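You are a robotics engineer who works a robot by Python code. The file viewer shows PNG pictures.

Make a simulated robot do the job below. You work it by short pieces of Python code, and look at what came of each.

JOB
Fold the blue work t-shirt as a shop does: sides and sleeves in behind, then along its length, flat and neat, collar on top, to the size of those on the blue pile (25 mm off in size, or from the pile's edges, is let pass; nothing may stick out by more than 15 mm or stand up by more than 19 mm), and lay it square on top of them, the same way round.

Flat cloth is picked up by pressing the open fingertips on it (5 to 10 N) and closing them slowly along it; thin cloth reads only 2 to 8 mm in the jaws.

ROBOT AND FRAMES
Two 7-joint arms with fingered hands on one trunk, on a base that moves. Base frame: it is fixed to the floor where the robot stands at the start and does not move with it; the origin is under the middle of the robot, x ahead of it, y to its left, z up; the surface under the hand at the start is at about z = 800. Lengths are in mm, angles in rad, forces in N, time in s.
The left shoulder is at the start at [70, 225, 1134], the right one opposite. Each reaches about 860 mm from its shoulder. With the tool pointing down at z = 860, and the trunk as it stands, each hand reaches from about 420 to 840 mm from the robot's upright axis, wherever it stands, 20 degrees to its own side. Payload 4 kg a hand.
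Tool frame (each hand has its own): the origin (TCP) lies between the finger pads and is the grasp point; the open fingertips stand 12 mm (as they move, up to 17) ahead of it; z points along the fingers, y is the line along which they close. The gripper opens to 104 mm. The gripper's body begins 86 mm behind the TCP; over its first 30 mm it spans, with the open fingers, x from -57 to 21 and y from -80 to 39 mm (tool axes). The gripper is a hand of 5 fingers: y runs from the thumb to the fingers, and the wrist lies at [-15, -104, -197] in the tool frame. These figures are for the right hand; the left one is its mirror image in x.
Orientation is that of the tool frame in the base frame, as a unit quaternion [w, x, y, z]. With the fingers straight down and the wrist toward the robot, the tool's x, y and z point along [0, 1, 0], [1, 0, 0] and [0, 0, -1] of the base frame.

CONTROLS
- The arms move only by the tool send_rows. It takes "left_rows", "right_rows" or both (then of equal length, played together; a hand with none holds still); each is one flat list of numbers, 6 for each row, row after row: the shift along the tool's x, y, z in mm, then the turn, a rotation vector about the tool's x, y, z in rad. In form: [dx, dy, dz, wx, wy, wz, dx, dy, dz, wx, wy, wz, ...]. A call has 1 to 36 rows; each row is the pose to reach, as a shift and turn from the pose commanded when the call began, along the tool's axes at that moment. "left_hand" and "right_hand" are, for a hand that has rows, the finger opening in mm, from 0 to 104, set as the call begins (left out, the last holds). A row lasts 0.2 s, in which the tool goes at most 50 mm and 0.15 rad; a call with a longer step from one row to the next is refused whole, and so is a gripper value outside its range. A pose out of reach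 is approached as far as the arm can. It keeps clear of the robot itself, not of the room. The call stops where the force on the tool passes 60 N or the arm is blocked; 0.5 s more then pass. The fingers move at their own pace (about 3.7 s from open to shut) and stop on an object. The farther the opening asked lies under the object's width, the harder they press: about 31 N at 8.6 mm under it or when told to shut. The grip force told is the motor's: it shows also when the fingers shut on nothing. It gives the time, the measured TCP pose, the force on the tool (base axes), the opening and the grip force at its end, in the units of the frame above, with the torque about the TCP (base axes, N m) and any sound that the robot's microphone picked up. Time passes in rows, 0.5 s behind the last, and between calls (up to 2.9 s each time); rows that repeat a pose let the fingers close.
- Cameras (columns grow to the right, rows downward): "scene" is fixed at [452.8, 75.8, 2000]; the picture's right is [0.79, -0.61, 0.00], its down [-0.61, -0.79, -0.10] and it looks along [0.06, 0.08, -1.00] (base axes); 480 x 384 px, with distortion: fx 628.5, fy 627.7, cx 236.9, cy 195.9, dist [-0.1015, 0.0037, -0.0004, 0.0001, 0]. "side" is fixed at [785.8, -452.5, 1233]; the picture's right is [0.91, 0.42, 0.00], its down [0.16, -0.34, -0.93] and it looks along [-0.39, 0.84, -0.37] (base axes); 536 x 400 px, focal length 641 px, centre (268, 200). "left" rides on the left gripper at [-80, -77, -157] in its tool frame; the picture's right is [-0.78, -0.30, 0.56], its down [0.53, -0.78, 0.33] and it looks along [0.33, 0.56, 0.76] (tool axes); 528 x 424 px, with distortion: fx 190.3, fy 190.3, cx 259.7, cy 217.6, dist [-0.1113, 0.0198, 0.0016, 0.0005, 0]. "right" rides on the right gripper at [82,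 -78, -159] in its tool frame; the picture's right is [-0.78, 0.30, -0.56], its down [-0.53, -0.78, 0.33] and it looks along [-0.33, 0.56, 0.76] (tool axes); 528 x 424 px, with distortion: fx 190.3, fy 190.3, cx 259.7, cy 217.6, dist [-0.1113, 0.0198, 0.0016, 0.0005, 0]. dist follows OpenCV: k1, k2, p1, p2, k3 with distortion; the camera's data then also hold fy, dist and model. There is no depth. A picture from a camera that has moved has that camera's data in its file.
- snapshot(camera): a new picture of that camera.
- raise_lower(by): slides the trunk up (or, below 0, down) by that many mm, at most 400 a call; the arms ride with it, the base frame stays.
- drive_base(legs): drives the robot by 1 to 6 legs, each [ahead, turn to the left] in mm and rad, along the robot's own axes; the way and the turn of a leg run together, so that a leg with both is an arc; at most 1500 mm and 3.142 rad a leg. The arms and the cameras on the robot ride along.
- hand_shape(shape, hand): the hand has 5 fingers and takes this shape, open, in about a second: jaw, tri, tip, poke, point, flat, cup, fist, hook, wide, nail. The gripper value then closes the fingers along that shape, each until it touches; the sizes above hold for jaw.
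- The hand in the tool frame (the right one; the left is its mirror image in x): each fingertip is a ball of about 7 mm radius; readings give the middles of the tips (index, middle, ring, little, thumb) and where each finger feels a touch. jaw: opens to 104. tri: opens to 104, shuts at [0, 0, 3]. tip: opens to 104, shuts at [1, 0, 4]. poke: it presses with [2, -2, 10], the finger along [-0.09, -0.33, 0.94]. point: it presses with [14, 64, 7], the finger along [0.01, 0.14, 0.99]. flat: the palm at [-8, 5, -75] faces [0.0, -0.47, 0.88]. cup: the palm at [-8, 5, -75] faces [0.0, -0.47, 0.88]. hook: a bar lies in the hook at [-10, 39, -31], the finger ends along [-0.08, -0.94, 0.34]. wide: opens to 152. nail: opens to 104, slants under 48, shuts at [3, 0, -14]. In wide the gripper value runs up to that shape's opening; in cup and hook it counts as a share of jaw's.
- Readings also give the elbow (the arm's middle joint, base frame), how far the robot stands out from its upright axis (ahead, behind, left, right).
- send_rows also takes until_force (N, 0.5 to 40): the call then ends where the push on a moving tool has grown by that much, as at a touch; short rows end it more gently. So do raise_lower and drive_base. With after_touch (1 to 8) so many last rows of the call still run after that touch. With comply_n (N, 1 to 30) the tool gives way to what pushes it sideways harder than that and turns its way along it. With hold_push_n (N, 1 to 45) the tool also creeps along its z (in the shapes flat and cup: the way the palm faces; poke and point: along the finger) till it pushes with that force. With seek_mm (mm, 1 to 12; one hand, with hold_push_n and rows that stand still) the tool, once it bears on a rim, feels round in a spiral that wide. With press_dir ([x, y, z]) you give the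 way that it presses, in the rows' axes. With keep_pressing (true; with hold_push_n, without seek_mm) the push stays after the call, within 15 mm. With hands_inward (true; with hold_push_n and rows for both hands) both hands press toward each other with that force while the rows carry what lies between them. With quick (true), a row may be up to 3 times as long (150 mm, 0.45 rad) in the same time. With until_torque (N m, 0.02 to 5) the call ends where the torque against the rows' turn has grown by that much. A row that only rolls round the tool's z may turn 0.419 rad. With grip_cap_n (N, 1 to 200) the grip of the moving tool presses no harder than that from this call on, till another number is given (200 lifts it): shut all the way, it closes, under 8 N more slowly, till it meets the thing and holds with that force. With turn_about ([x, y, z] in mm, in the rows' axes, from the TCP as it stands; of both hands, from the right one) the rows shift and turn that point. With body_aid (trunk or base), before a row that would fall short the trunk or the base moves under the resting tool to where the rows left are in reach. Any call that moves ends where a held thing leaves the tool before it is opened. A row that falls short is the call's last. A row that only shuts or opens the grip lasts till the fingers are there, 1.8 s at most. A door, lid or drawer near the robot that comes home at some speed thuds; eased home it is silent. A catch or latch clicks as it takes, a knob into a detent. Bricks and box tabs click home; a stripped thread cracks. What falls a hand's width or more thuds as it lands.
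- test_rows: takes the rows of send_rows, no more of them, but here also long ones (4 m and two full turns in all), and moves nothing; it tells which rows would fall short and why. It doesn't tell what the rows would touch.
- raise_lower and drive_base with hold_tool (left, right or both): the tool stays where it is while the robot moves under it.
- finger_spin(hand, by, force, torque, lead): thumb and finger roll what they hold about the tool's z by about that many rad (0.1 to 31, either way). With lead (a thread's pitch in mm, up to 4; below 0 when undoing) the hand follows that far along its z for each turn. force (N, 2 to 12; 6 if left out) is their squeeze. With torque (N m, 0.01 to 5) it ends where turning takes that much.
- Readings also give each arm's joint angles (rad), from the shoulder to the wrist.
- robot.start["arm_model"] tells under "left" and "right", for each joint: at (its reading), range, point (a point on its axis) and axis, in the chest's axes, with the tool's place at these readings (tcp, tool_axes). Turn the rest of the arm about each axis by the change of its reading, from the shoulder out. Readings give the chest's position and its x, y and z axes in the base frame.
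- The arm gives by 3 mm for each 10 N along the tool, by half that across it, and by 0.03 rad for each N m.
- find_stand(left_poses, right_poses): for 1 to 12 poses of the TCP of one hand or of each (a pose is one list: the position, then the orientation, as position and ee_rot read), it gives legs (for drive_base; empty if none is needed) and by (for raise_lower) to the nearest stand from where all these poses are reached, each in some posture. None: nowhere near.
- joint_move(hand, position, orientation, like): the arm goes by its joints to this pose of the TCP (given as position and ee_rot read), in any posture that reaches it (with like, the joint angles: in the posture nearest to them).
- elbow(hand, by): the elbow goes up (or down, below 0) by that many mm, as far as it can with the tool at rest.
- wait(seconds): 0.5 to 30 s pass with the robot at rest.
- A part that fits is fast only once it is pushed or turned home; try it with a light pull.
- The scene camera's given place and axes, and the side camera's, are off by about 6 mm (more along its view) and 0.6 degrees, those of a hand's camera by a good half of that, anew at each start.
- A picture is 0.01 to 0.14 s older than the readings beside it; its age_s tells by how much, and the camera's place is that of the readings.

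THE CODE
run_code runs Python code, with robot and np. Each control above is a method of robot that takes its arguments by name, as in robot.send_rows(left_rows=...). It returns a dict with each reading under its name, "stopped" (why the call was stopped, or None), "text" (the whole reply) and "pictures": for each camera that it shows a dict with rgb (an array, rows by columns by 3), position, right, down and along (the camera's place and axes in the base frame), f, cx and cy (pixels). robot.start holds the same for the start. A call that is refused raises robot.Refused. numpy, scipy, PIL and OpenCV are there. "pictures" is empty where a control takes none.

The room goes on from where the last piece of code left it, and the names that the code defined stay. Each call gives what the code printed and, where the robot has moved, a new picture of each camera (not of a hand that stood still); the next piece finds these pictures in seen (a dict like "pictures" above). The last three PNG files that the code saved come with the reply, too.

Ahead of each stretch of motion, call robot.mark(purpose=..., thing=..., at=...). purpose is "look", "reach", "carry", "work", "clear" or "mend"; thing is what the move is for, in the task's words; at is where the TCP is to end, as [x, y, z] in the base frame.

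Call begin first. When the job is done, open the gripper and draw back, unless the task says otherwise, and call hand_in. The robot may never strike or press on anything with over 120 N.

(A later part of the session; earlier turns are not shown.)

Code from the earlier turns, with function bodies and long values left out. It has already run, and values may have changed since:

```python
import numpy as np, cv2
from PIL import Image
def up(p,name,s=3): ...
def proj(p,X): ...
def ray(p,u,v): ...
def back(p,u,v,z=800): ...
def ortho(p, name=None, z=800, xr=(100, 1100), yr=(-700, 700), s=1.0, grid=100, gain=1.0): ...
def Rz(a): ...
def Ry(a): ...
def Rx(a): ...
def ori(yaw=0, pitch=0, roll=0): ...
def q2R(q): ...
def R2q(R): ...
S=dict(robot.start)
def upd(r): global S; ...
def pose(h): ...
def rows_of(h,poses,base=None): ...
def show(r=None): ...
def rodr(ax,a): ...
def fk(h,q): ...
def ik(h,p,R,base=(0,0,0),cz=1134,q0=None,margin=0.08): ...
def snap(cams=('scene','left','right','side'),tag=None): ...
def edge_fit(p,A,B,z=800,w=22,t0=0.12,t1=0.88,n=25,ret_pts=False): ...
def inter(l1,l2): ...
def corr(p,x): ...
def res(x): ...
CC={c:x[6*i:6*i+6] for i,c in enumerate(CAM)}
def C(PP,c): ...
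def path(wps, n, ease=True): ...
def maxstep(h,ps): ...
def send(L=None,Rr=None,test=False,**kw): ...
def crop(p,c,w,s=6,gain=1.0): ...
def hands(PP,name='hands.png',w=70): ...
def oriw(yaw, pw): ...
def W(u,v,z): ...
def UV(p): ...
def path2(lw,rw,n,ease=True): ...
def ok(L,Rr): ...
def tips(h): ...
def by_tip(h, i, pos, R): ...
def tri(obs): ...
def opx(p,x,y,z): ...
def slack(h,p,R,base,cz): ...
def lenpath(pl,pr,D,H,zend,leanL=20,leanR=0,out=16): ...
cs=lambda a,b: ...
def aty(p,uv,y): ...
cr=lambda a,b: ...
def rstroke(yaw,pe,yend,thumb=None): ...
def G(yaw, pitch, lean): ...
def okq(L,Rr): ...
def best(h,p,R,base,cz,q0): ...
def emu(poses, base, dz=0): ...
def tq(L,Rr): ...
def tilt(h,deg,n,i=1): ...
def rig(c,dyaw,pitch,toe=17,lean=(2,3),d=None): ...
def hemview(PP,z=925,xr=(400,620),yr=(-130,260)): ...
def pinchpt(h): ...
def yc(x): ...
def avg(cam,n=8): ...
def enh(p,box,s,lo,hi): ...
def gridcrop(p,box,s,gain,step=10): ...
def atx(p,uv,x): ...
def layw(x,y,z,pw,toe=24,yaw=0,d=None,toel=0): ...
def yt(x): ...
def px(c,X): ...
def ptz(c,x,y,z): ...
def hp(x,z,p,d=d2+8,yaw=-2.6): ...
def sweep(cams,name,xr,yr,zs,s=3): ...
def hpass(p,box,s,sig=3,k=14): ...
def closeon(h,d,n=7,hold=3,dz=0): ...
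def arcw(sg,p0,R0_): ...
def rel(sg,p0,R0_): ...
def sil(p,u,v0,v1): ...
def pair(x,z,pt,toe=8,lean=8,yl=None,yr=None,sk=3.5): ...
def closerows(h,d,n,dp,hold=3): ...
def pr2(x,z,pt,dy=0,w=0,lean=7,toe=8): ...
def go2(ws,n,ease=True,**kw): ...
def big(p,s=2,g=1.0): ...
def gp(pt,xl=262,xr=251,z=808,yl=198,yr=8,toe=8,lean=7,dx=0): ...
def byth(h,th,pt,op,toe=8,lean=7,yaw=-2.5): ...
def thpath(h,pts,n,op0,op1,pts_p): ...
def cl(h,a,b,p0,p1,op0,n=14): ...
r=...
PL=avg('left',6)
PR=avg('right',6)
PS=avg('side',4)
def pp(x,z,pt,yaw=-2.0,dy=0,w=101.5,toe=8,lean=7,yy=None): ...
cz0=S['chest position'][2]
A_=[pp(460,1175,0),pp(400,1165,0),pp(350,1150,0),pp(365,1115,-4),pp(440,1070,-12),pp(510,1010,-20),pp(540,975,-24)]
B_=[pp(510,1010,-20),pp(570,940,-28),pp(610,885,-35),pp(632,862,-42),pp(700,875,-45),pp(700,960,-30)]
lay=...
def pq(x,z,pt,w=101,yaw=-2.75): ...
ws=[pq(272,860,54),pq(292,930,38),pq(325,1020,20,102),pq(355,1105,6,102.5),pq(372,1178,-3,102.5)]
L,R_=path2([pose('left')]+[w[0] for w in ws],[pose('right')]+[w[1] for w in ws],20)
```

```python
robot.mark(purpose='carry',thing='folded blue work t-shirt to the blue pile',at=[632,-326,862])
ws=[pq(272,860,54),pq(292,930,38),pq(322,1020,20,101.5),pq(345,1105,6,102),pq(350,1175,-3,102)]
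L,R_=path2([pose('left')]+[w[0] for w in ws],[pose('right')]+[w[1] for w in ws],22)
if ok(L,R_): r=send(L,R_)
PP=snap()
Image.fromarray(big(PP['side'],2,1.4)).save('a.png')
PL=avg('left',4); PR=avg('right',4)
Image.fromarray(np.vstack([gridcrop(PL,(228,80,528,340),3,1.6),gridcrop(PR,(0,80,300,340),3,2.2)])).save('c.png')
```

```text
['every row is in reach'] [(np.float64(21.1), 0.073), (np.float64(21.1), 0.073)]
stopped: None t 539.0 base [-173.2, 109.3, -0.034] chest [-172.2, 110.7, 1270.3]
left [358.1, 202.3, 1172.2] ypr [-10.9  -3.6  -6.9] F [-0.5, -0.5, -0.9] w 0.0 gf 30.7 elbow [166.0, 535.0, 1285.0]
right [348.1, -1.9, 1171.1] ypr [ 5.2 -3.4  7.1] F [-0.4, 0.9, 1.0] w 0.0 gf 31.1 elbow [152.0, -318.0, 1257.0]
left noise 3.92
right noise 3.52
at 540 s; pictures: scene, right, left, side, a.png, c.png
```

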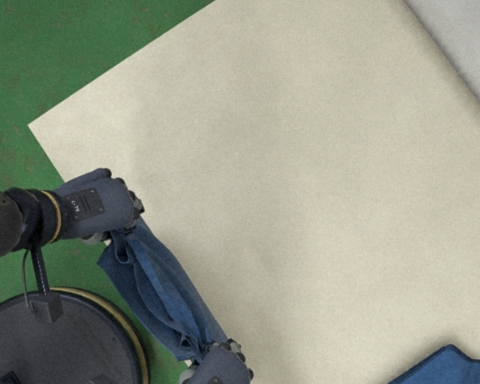

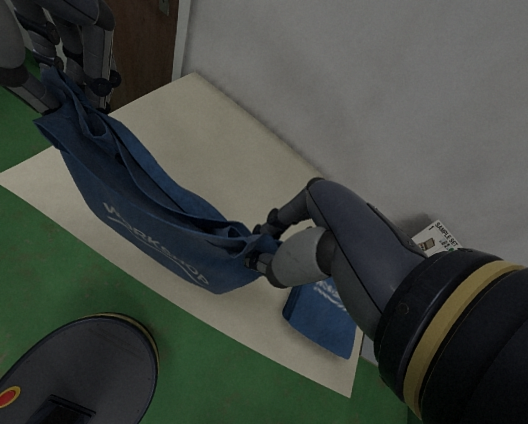

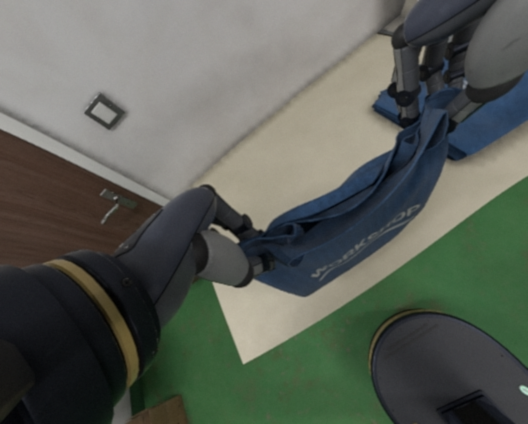

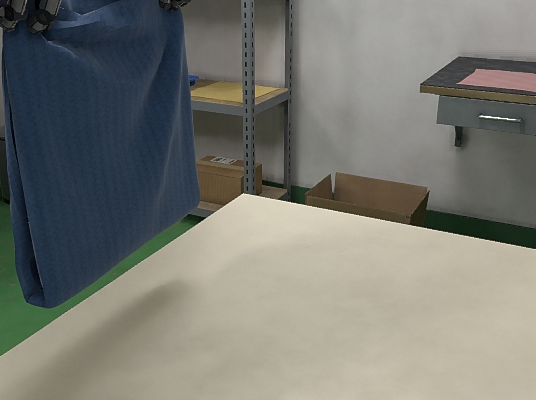

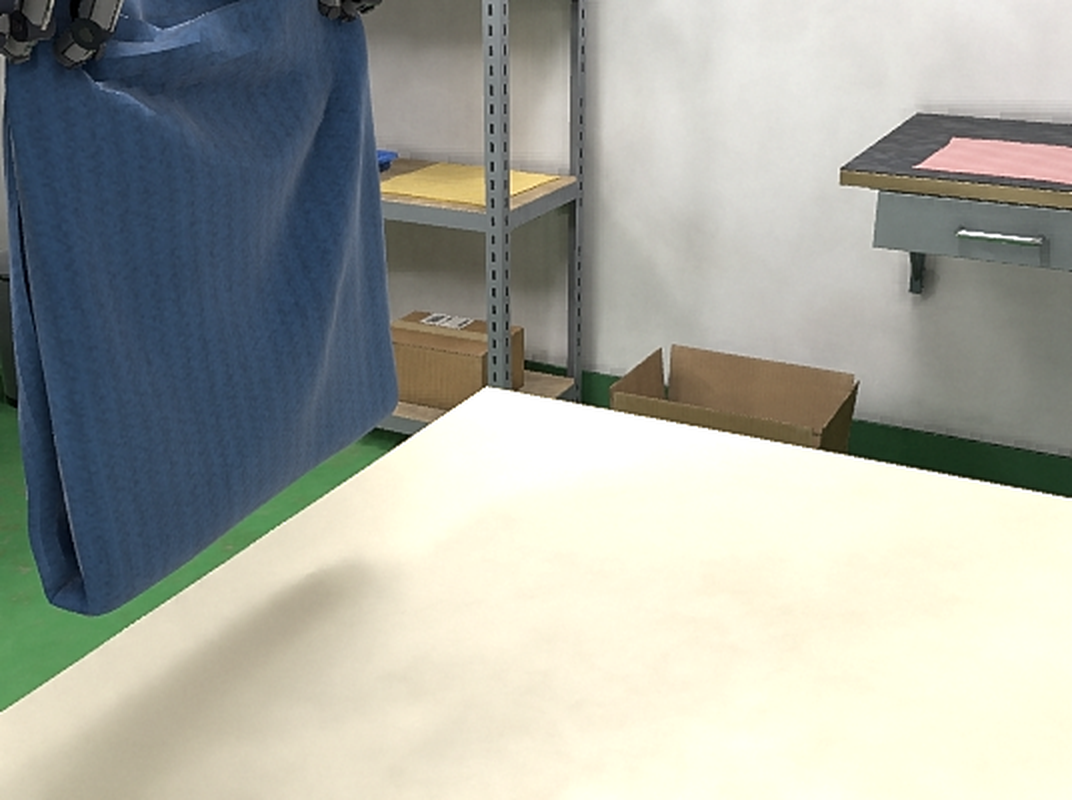

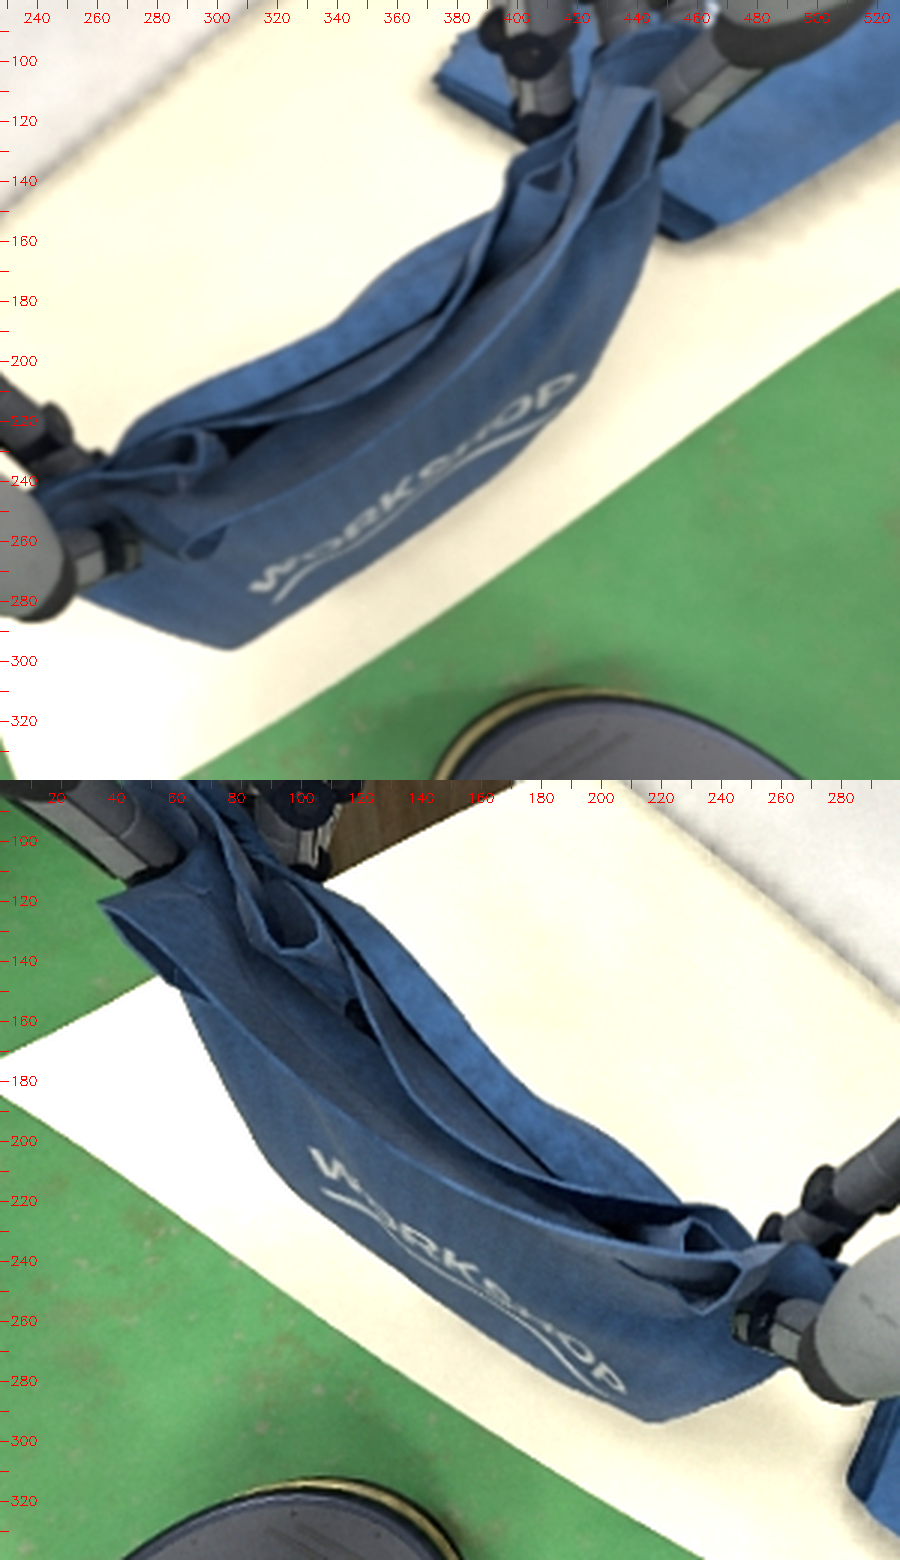

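```python
A=corr(PL,CC['left']); B=corr(PR,CC['right']); D=C(PP,'side')
print('L bottom',tri([(A,(305,296)),(D,(199,206))]),'R bottom',tri([(B,(218,293)),(D,(36,305))]))
b=S['robot x, y, heading']; tgt=np.array([-90,-382.]); d=tgt-b[:2]; a=np.arctan2(d[1],d[0])
legs=[[0,float(a-b[2])],[float(np.linalg.norm(d)),0],[0,float(np.radians(-2.5)-a)]]; print(legs)
r=upd(robot.drive_base(legs=legs)); show(r)
```

```text
L bottom (array([346.5, 258.1, 883.6]), [11.8, 11.8]) R bottom (array([336.5, -42.7, 889.8]), [7.1, 7.1])
[[0, -1.369041254754408], [498.2950230536123, 0], [0, 1.3594080234545498]]
stopped: None t 550.0 base [-90.2, -374.3, -0.043] chest [-88.7, -377.6, 1270.3]
left [442.8, -292.4, 1172.0] ypr [-11.5  -3.8  -7.1] F [-0.8, -0.4, -2.4] w 0.0 gf 30.7 elbow [255.0, 43.0, 1284.0]
right [430.3, -496.0, 1170.8] ypr [ 5.  -3.4  7.1] F [-0.2, -1.2, -2.0] w 0.0 gf 30.8 elbow [231.0, -809.0, 1256.0]
at 550 s; pictures: scene, right, left, side
```

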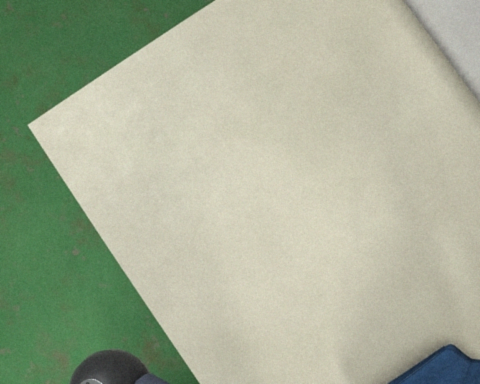

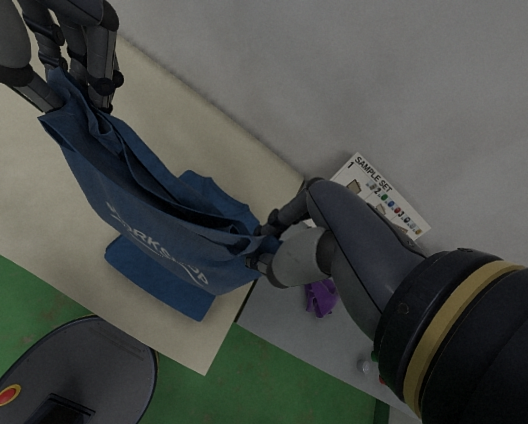

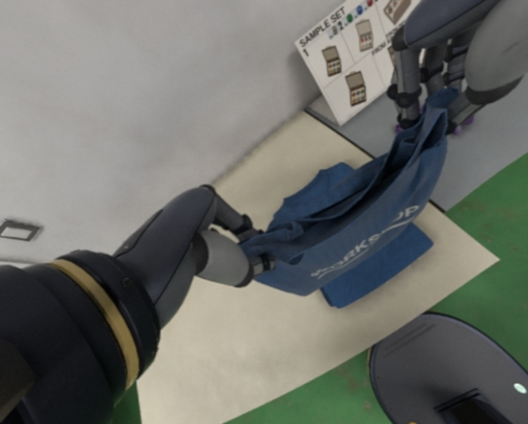

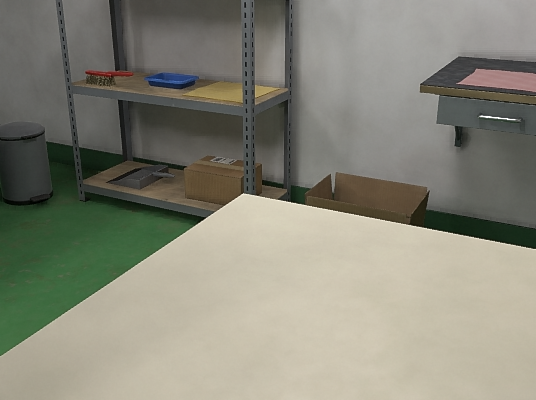

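```python
PL=avg('left',8); PR=avg('right',8)
Image.fromarray(gridcrop(PL,(240,150,470,330),5,1.7)).save('a.png')
Image.fromarray(gridcrop(PR,(60,160,290,340),5,2.4)).save('b.png')
```

```text
left noise 4.13
right noise 3.73
at 551 s; pictures: a.png, b.png
```

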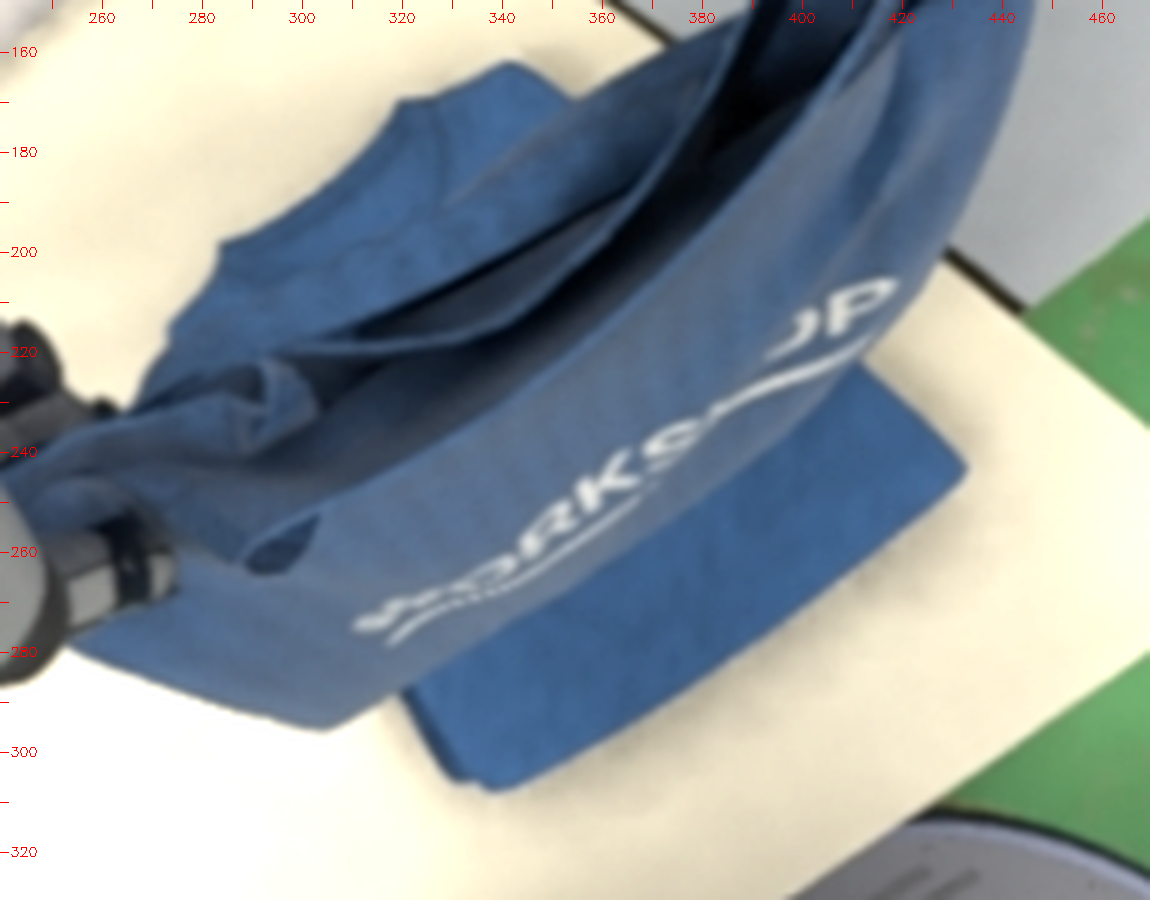

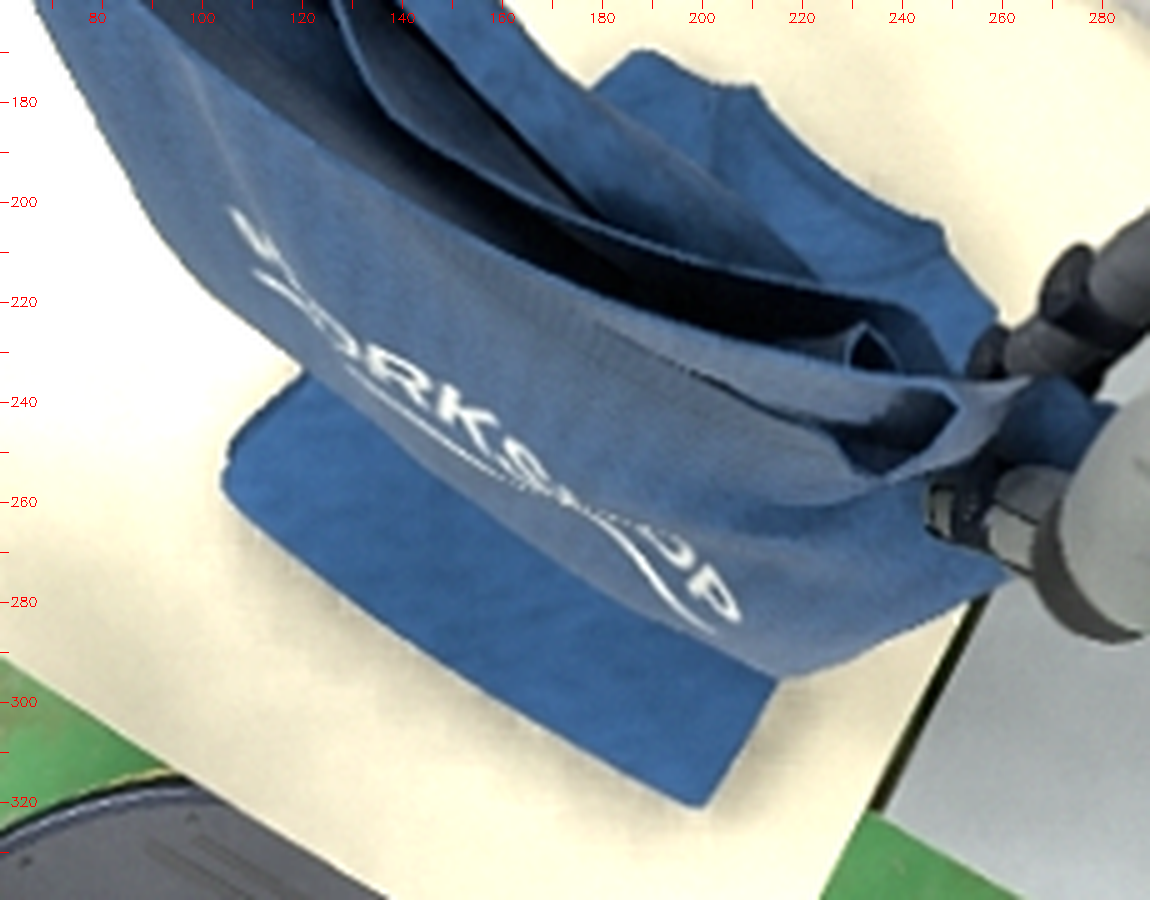

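```python
A=corr(PL,CC['left']); B=corr(PR,CC['right'])
for n,a,b in [('pile NL',(337,308),(104,257)),('pile NR',(433,243),(199,321)),('pile colL',(283.5,198.5),(210,177)),('pile colR',(319.5,170),(247,204.5)),('bar L',(317,279),(110,214)),('bar R',(414,216),(203,286))]:
    print(n,tri([(A,a),(B,b)]))
for z in (890,910,940):
    print(z,'Lc',np.round(back(A,304,296,z)),'Rc',np.round(back(B,217,295,z)),'L by R',np.round(back(B,96,214,z)),'R by L',np.round(back(A,400,235,z)))
print(np.round(back(A,337,308,835)),np.round(back(A,433,243,835)),np.round(back(B,104,257,835)),np.round(back(B,199,321,835)))
```

```text
pile NL (array([ 360.4, -281.3,  821.4]), [1.0, 1.0])
pile NR (array([ 344.1, -542.9,  843.8]), [0.8, 0.8])
pile colL (array([ 704.2, -356.7,  822. ]), [0.2, 0.2])
pile colR (array([ 697.7, -503. ,  823.1]), [0.5, 0.5])
bar L (array([ 414.1, -304.7, 1015.9]), [0.4, 0.4])
bar R (array([ 395.9, -486. , 1017.1]), [0.5, 0.5])
890 Lc [ 421. -244.  890.] Rc [ 408. -541.  890.] L by R [ 420. -231.  890.] R by L [ 398. -491.  890.]
910 Lc [ 419. -249.  910.] Rc [ 406. -537.  910.] L by R [ 417. -240.  910.] R by L [ 397. -484.  910.]
940 Lc [ 415. -255.  940.] Rc [ 403. -530.  940.] L by R [ 413. -254.  940.] R by L [ 394. -474.  940.]
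[ 361. -283.  835.] [ 345. -546.  835.] [ 359. -285.  835.] [ 343. -545.  835.]
at 551 s; pictures: none, as the robot has not moved
```

```python
def pl(x,z,pt,dy=-2.5,yaw=-3.2,w=102): return pp(x,z,pt,yaw=yaw,dy=dy,w=w)
ws=[pl(385,1160,-3),pl(359,1140,-3),pl(358,1121,-4),pl(378,1102,-7),pl(412,1080,-11)]
r=go2(ws,20)
PL=avg('left',8); PR=avg('right',8)
Image.fromarray(gridcrop(PL,(230,130,500,370),4,1.7)).save('a.png')
Image.fromarray(gridcrop(PR,(30,130,300,370),4,2.4)).save('b.png')
```

```text
['every row is in reach'] [(np.float64(12.7), 0.02), (np.float64(12.7), 0.02)]
stopped: None t 555.4 base [-90.2, -374.3, -0.044] chest [-88.5, -377.0, 1274.6]
left [417.8, -316.6, 1080.1] ypr [-11.1 -11.   -7.2] F [-0.5, -0.9, -0.7] w 0.0 gf 31.0 elbow [265.0, 27.0, 1245.0]
right [406.2, -520.7, 1080.1] ypr [  5.  -10.8   6.9] F [-2.3, 2.1, -0.8] w 0.0 gf 31.5 elbow [204.0, -832.0, 1215.0]
left noise 3.34
right noise 3.3
at 559 s; pictures: scene, right, left, side, a.png, b.png
```

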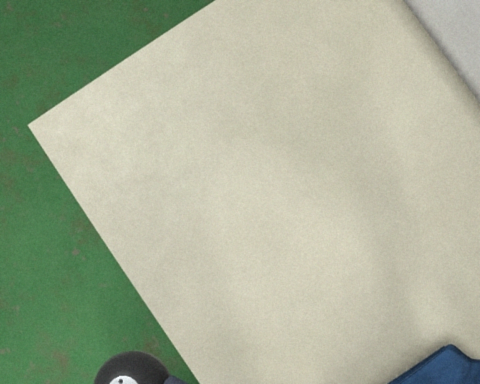

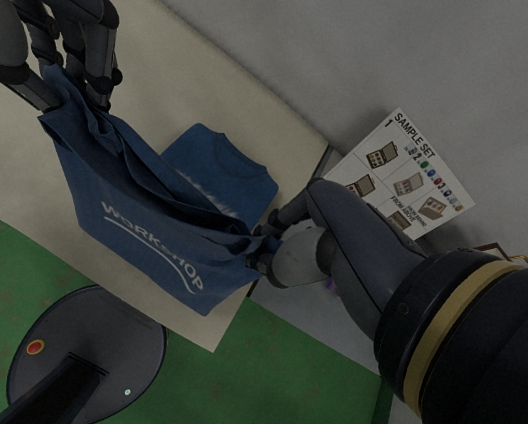

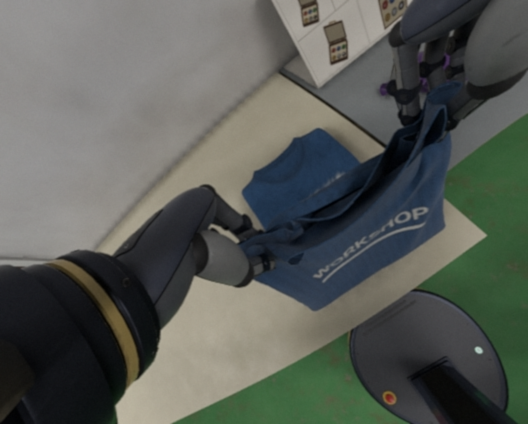

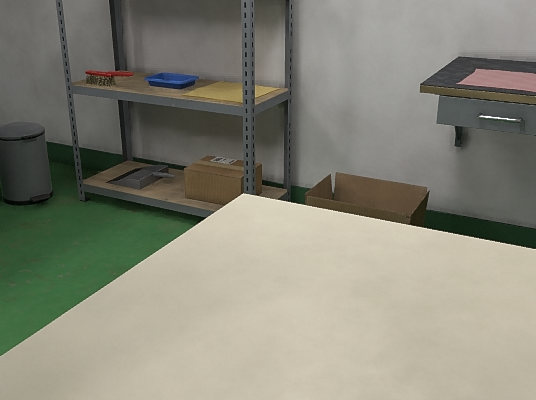

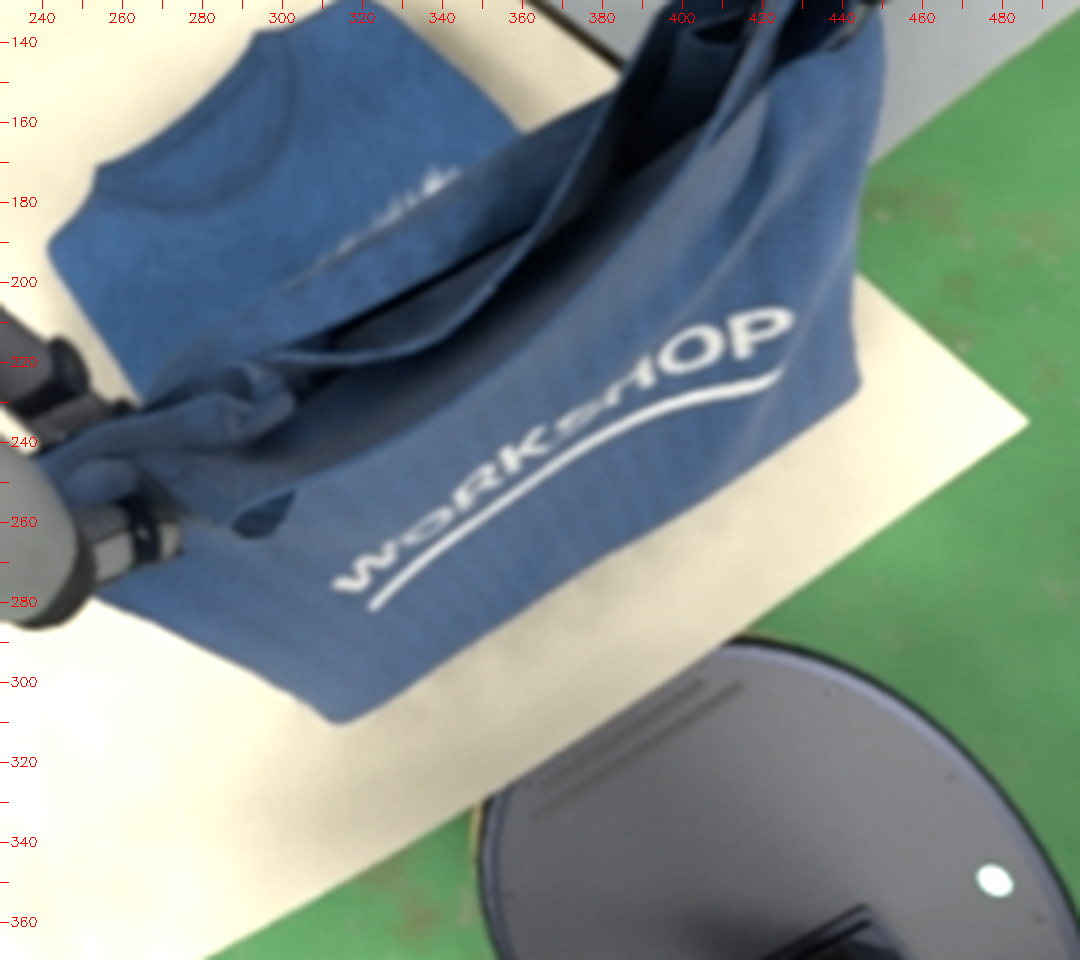

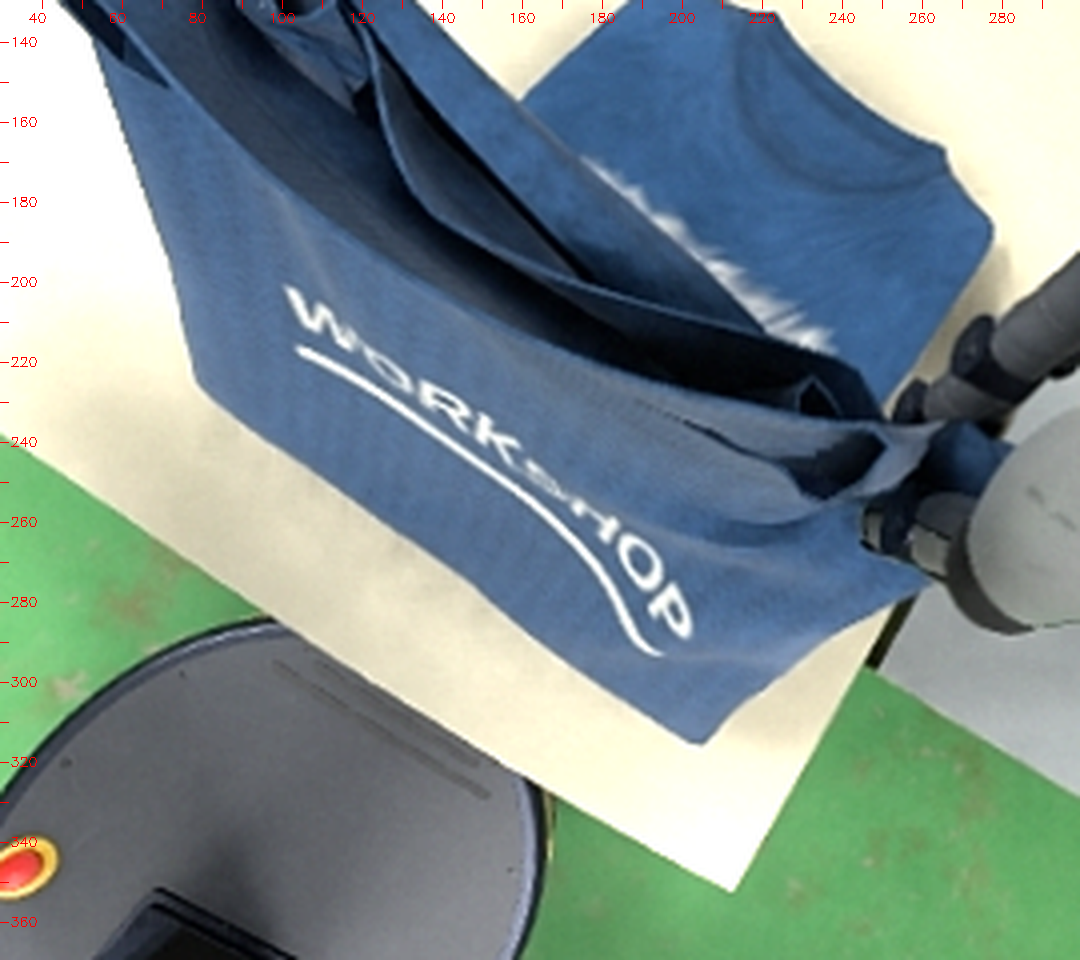

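```python
A=corr(PL,CC['left']); B=corr(PR,CC['right'])
for n,a,b in [('NL',(314,310),(78.5,225)),('NR',(445,226),(205,316)),('bar L',(322,282),(103.5,217)),('bar R',(425,222),(195,293)),('pile colL',(253.5,171),(223,132)),('pile colR',(293,138),(265.5,166))]:
    print(n,tri([(A,a),(B,b)]))
print([np.round(back(A,u,v,855)) for u,v in [(314,310),(350,289),(385,267),(420,245),(445,226)]])
print([np.round(back(B,u,v,855)) for u,v in [(78.5,225),(110,250),(145,274),(175,299),(205,316)]])
```

```text
NL (array([ 328.6, -273.4,  851.9]), [1.5, 1.5])
NR (array([ 307. , -555.7,  866.2]), [0.3, 0.3])
bar L (array([ 361.9, -329.6,  930.3]), [0.8, 0.8])
bar R (array([ 337.8, -507.3,  936.7]), [0.1, 0.1])
pile colL (array([ 694.4, -358.3,  837.2]), [0.5, 0.5])
pile colR (array([ 706.1, -504.4,  814.8]), [1.3, 1.3])
[array([ 330., -274.,  855.]), array([ 323., -355.,  855.]), array([ 316., -431.,  855.]), array([ 308., -505.,  855.]), array([ 306., -561.,  855.])]
[array([ 327., -275.,  855.]), array([ 321., -346.,  855.]), array([ 318., -421.,  855.]), array([ 306., -492.,  855.]), array([ 305., -558.,  855.])]
at 559 s; pictures: none, as the robot has not moved
```

```python
def pl(x,z,pt,dy=0,yaw=-2.8,w=102): return pp(x,z,pt,yaw=yaw,dy=dy,w=w)
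r=go2([pl(458,1058,-15),pl(502,1025,-20),pl(540,988,-24)],12)
PL=avg('left',8); PR=avg('right',8)
Image.fromarray(gridcrop(PL,(230,130,528,400),4,1.7)).save('a.png')
Image.fromarray(gridcrop(PR,(0,130,300,400),4,2.4)).save('b.png')
```

```text
['every row is in reach'] [(np.float64(16.7), 0.026), (np.float64(16.7), 0.026)]
stopped: None t 565.6 base [-90.2, -374.3, -0.044] chest [-88.4, -377.3, 1274.6]
left [544.8, -322.2, 987.6] ypr [-11.  -24.   -6.8] F [-1.4, -0.6, -1.2] w 0.0 gf 31.6 elbow [305.0, -73.0, 1215.0]
right [535.0, -524.9, 987.2] ypr [  4.9 -24.2   6.9] F [-0.5, 1.7, 0.0] w 0.0 gf 30.9 elbow [263.0, -735.0, 1190.0]
left noise 4.2
right noise 2.3
at 568 s; pictures: scene, right, left, side, a.png, b.png
```

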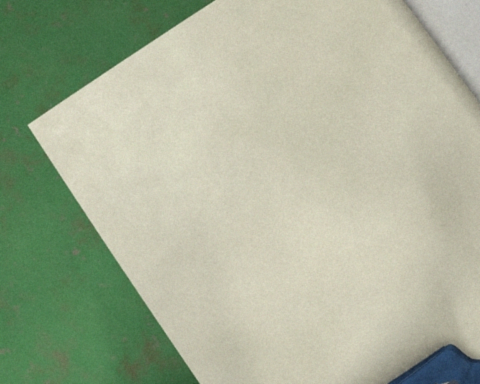

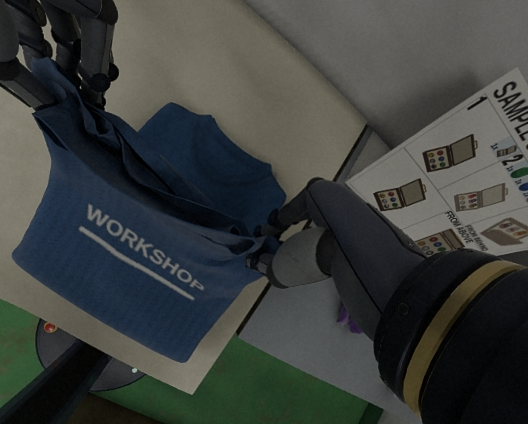

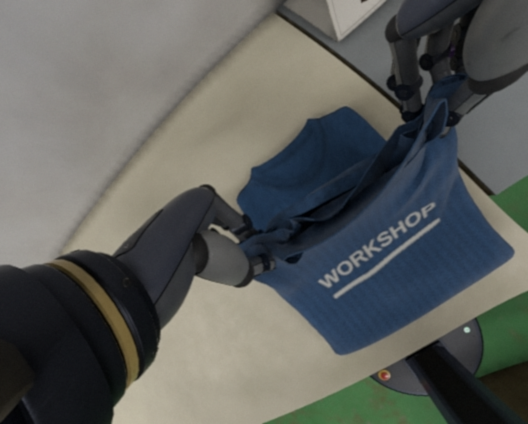

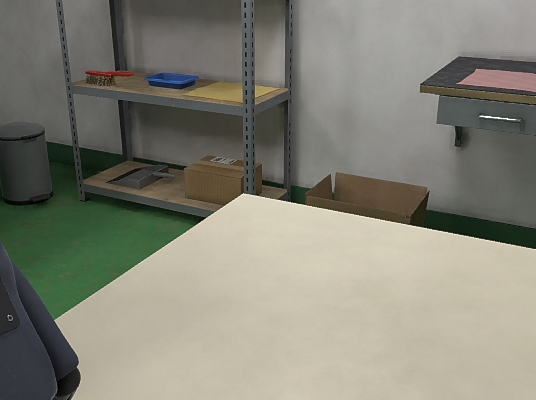

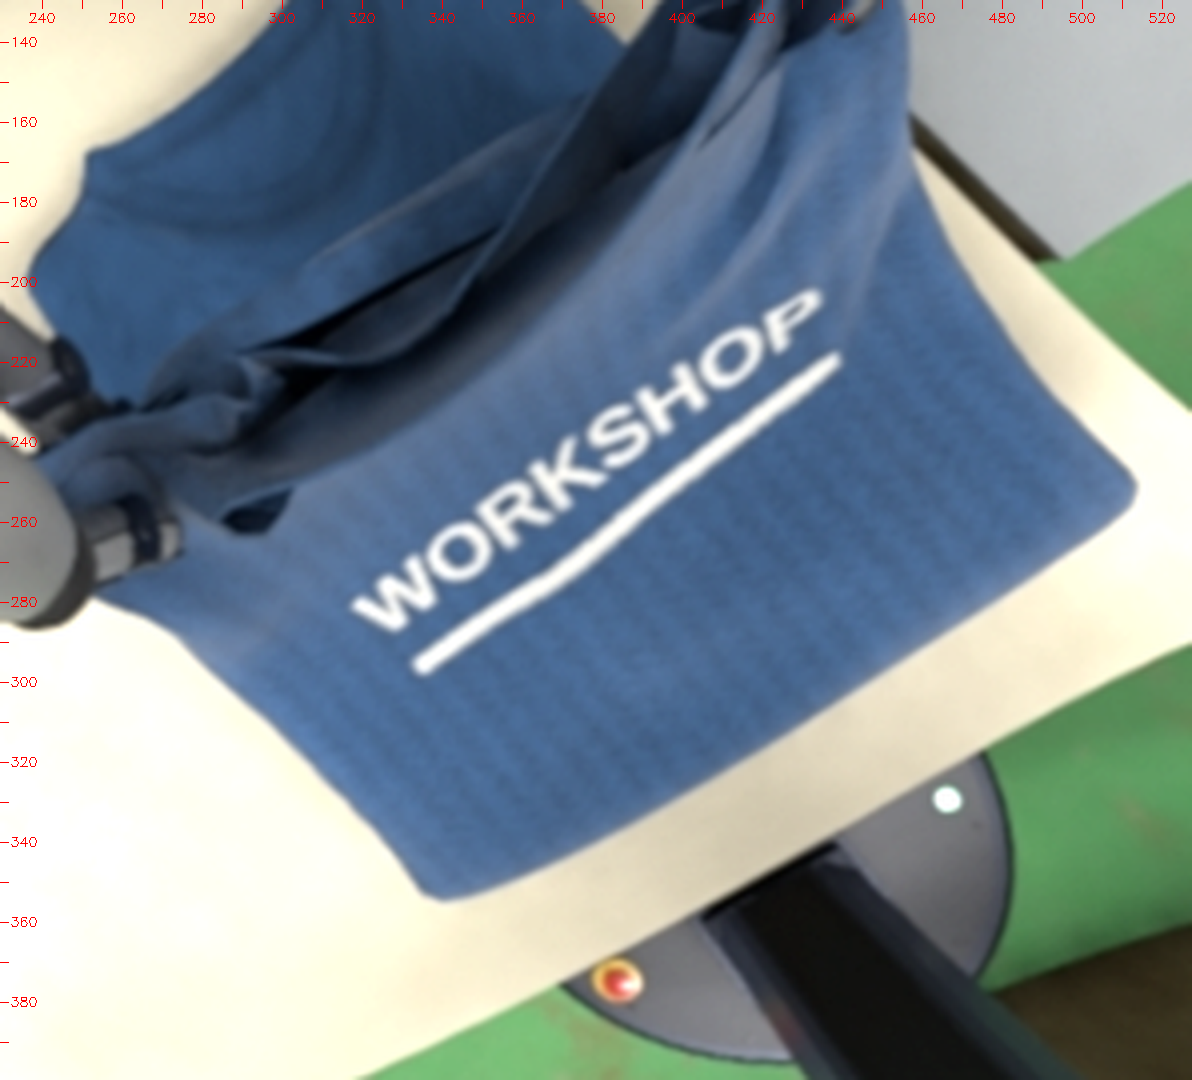

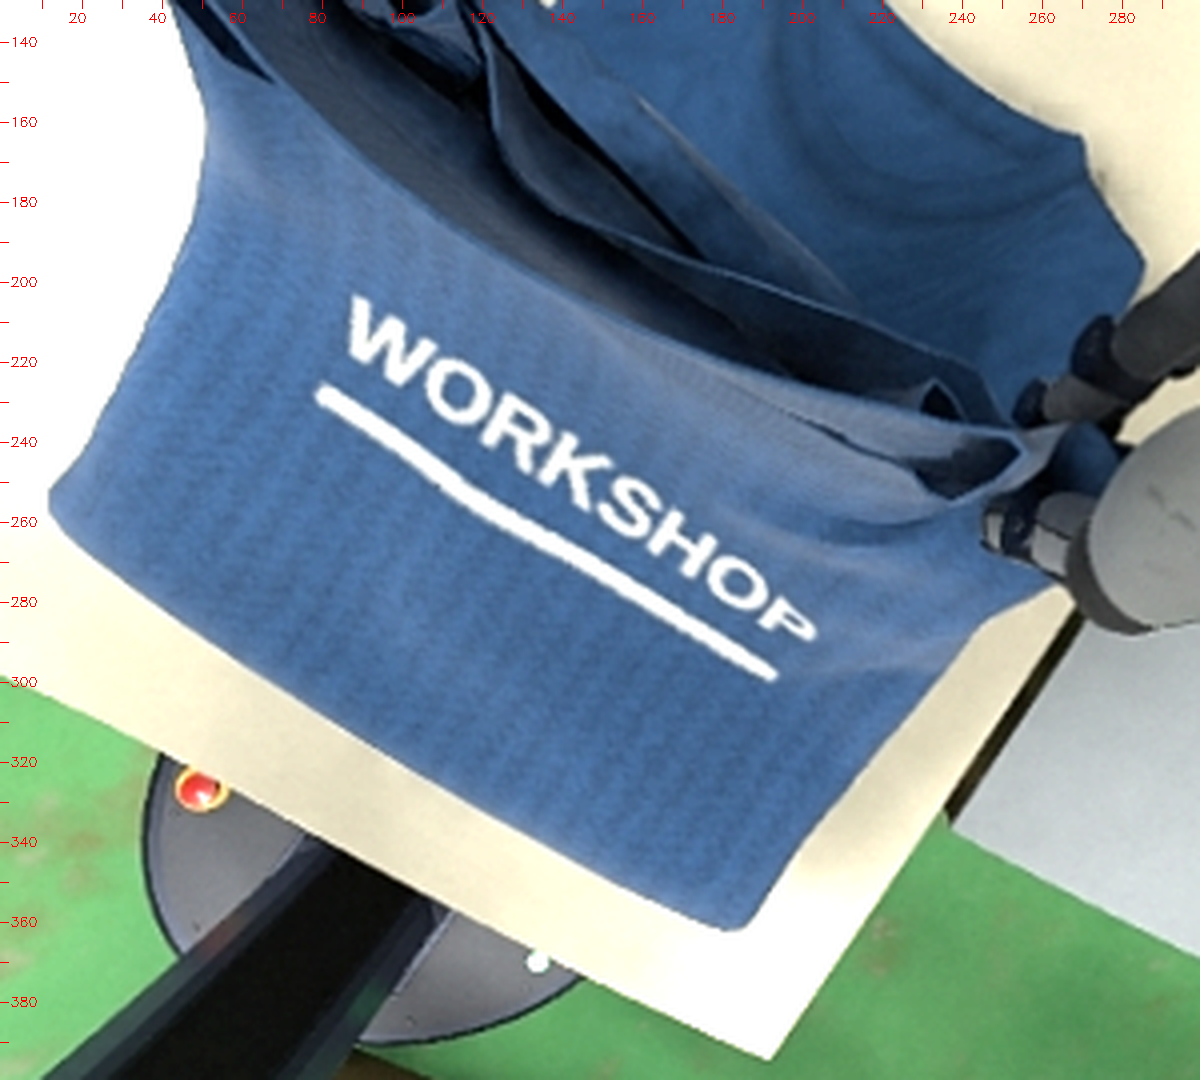

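```python
A=corr(PL,CC['left']); B=corr(PR,CC['right'])
for n,a,b in [('NL',(338,353),(12.5,255)),('NR',(513,252),(184,362)),('bar L',(334,296),(79,228)),('bar R',(439,219),(193,298)),('pile colL',(251,168),(212,114)),('pile colR',(307,118),(270,163))]:
    print(n,tri([(A,a),(B,b)]))
PILE=np.array([(360,-281),(370,-279),(660,-292),(679,-292),(702,-352),(695,-498),(664,-563),(650,-567),(360,-549),(341,-543),(345,-420),(355,-295),(360,-281)],float)
def ov(p,z,s=2.0,gain=1.6,xr=(270,770),yr=(-640,-200)):
    im=ortho(p,None,z=z,xr=xr,yr=yr,s=s,grid=50,gain=gain).copy()
    pts=np.stack([(yr[1]-PILE[:,1])*s,(xr[1]-PILE[:,0])*s],1).astype(np.int32)
    cv2.polylines(im,[pts],False,(255,0,0),1); return im
Image.fromarray(np.hstack([ov(A,855,1.5),ov(B,855,1.5,2.2)])).save('a.png')
```

```text
NL (array([ 354. , -276.2,  862.5]), [0.6, 0.6])
NR (array([ 338.2, -555.8,  870.1]), [1.1, 1.1])
bar L (array([ 435.9, -332.5,  882.5]), [1.4, 1.4])
bar R (array([ 432.7, -512.4,  880.8]), [0.2, 0.2])
pile colL (array([ 709.7, -357.1,  817. ]), [1.8, 1.8])
pile colR (array([ 699.7, -502.2,  825.6]), [0.3, 0.3])
at 568 s; pictures: a.png
```

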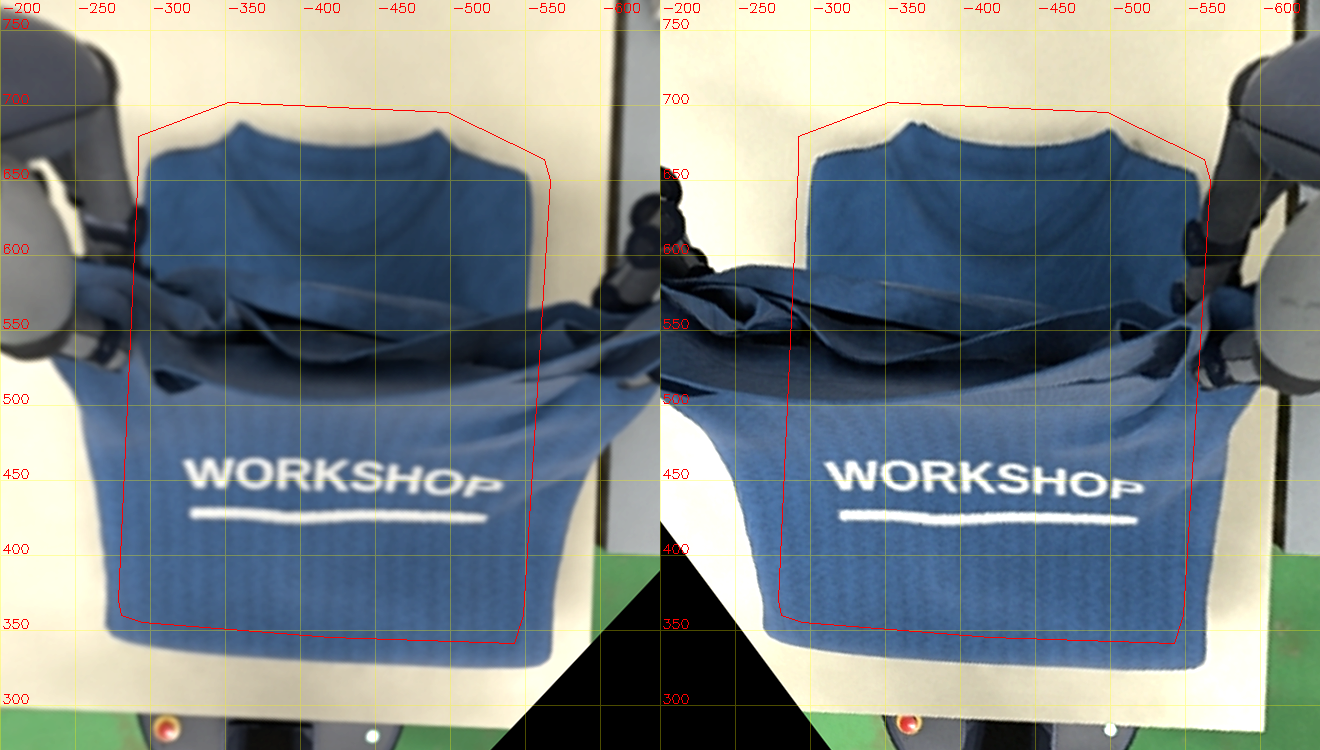

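```python
robot.mark(purpose='mend',thing='fold of the t-shirt, landed too far forward on the pile',at=[520,-321,985])
ws=[pl(470,1055,-15),pl(405,1108,-7),pl(360,1140,-3),pl(337,1140,-3,dy=-1),pl(334,1122,-3,dy=-1),pl(353,1101,-7,dy=-1),pl(388,1078,-11),pl(435,1053,-15),pl(480,1019,-20),pl(517,983,-24)]
r=go2(ws,36)
PL=avg('left',8); PR=avg('right',8)
A=corr(PL,CC['left']); B=corr(PR,CC['right'])
Image.fromarray(gridcrop(PL,(230,130,528,400),4,1.7)).save('a.png')
Image.fromarray(gridcrop(PR,(0,130,300,400),4,2.4)).save('b.png')
Image.fromarray(np.hstack([ov(A,862,1.5),ov(B,862,1.5,2.2)])).save('c.png')
```

```text
['every row is in reach'] [(np.float64(19.8), 0.042), (np.float64(19.8), 0.042)]
stopped: None t 575.7 base [-90.2, -374.3, -0.044] chest [-88.9, -377.0, 1274.5]
left [521.5, -318.9, 983.6] ypr [-10.8 -24.   -7. ] F [-0.4, -1.8, 0.1] w 0.0 gf 31.1 elbow [298.0, -53.0, 1211.0]
right [511.3, -523.4, 982.9] ypr [  5.3 -23.9   7.1] F [-1.2, 2.9, 0.0] w 0.0 gf 31.1 elbow [252.0, -754.0, 1185.0]
left noise 5.29
right noise 3.83
at 576 s; pictures: scene, right, left, side, a.png, b.png, c.png
```

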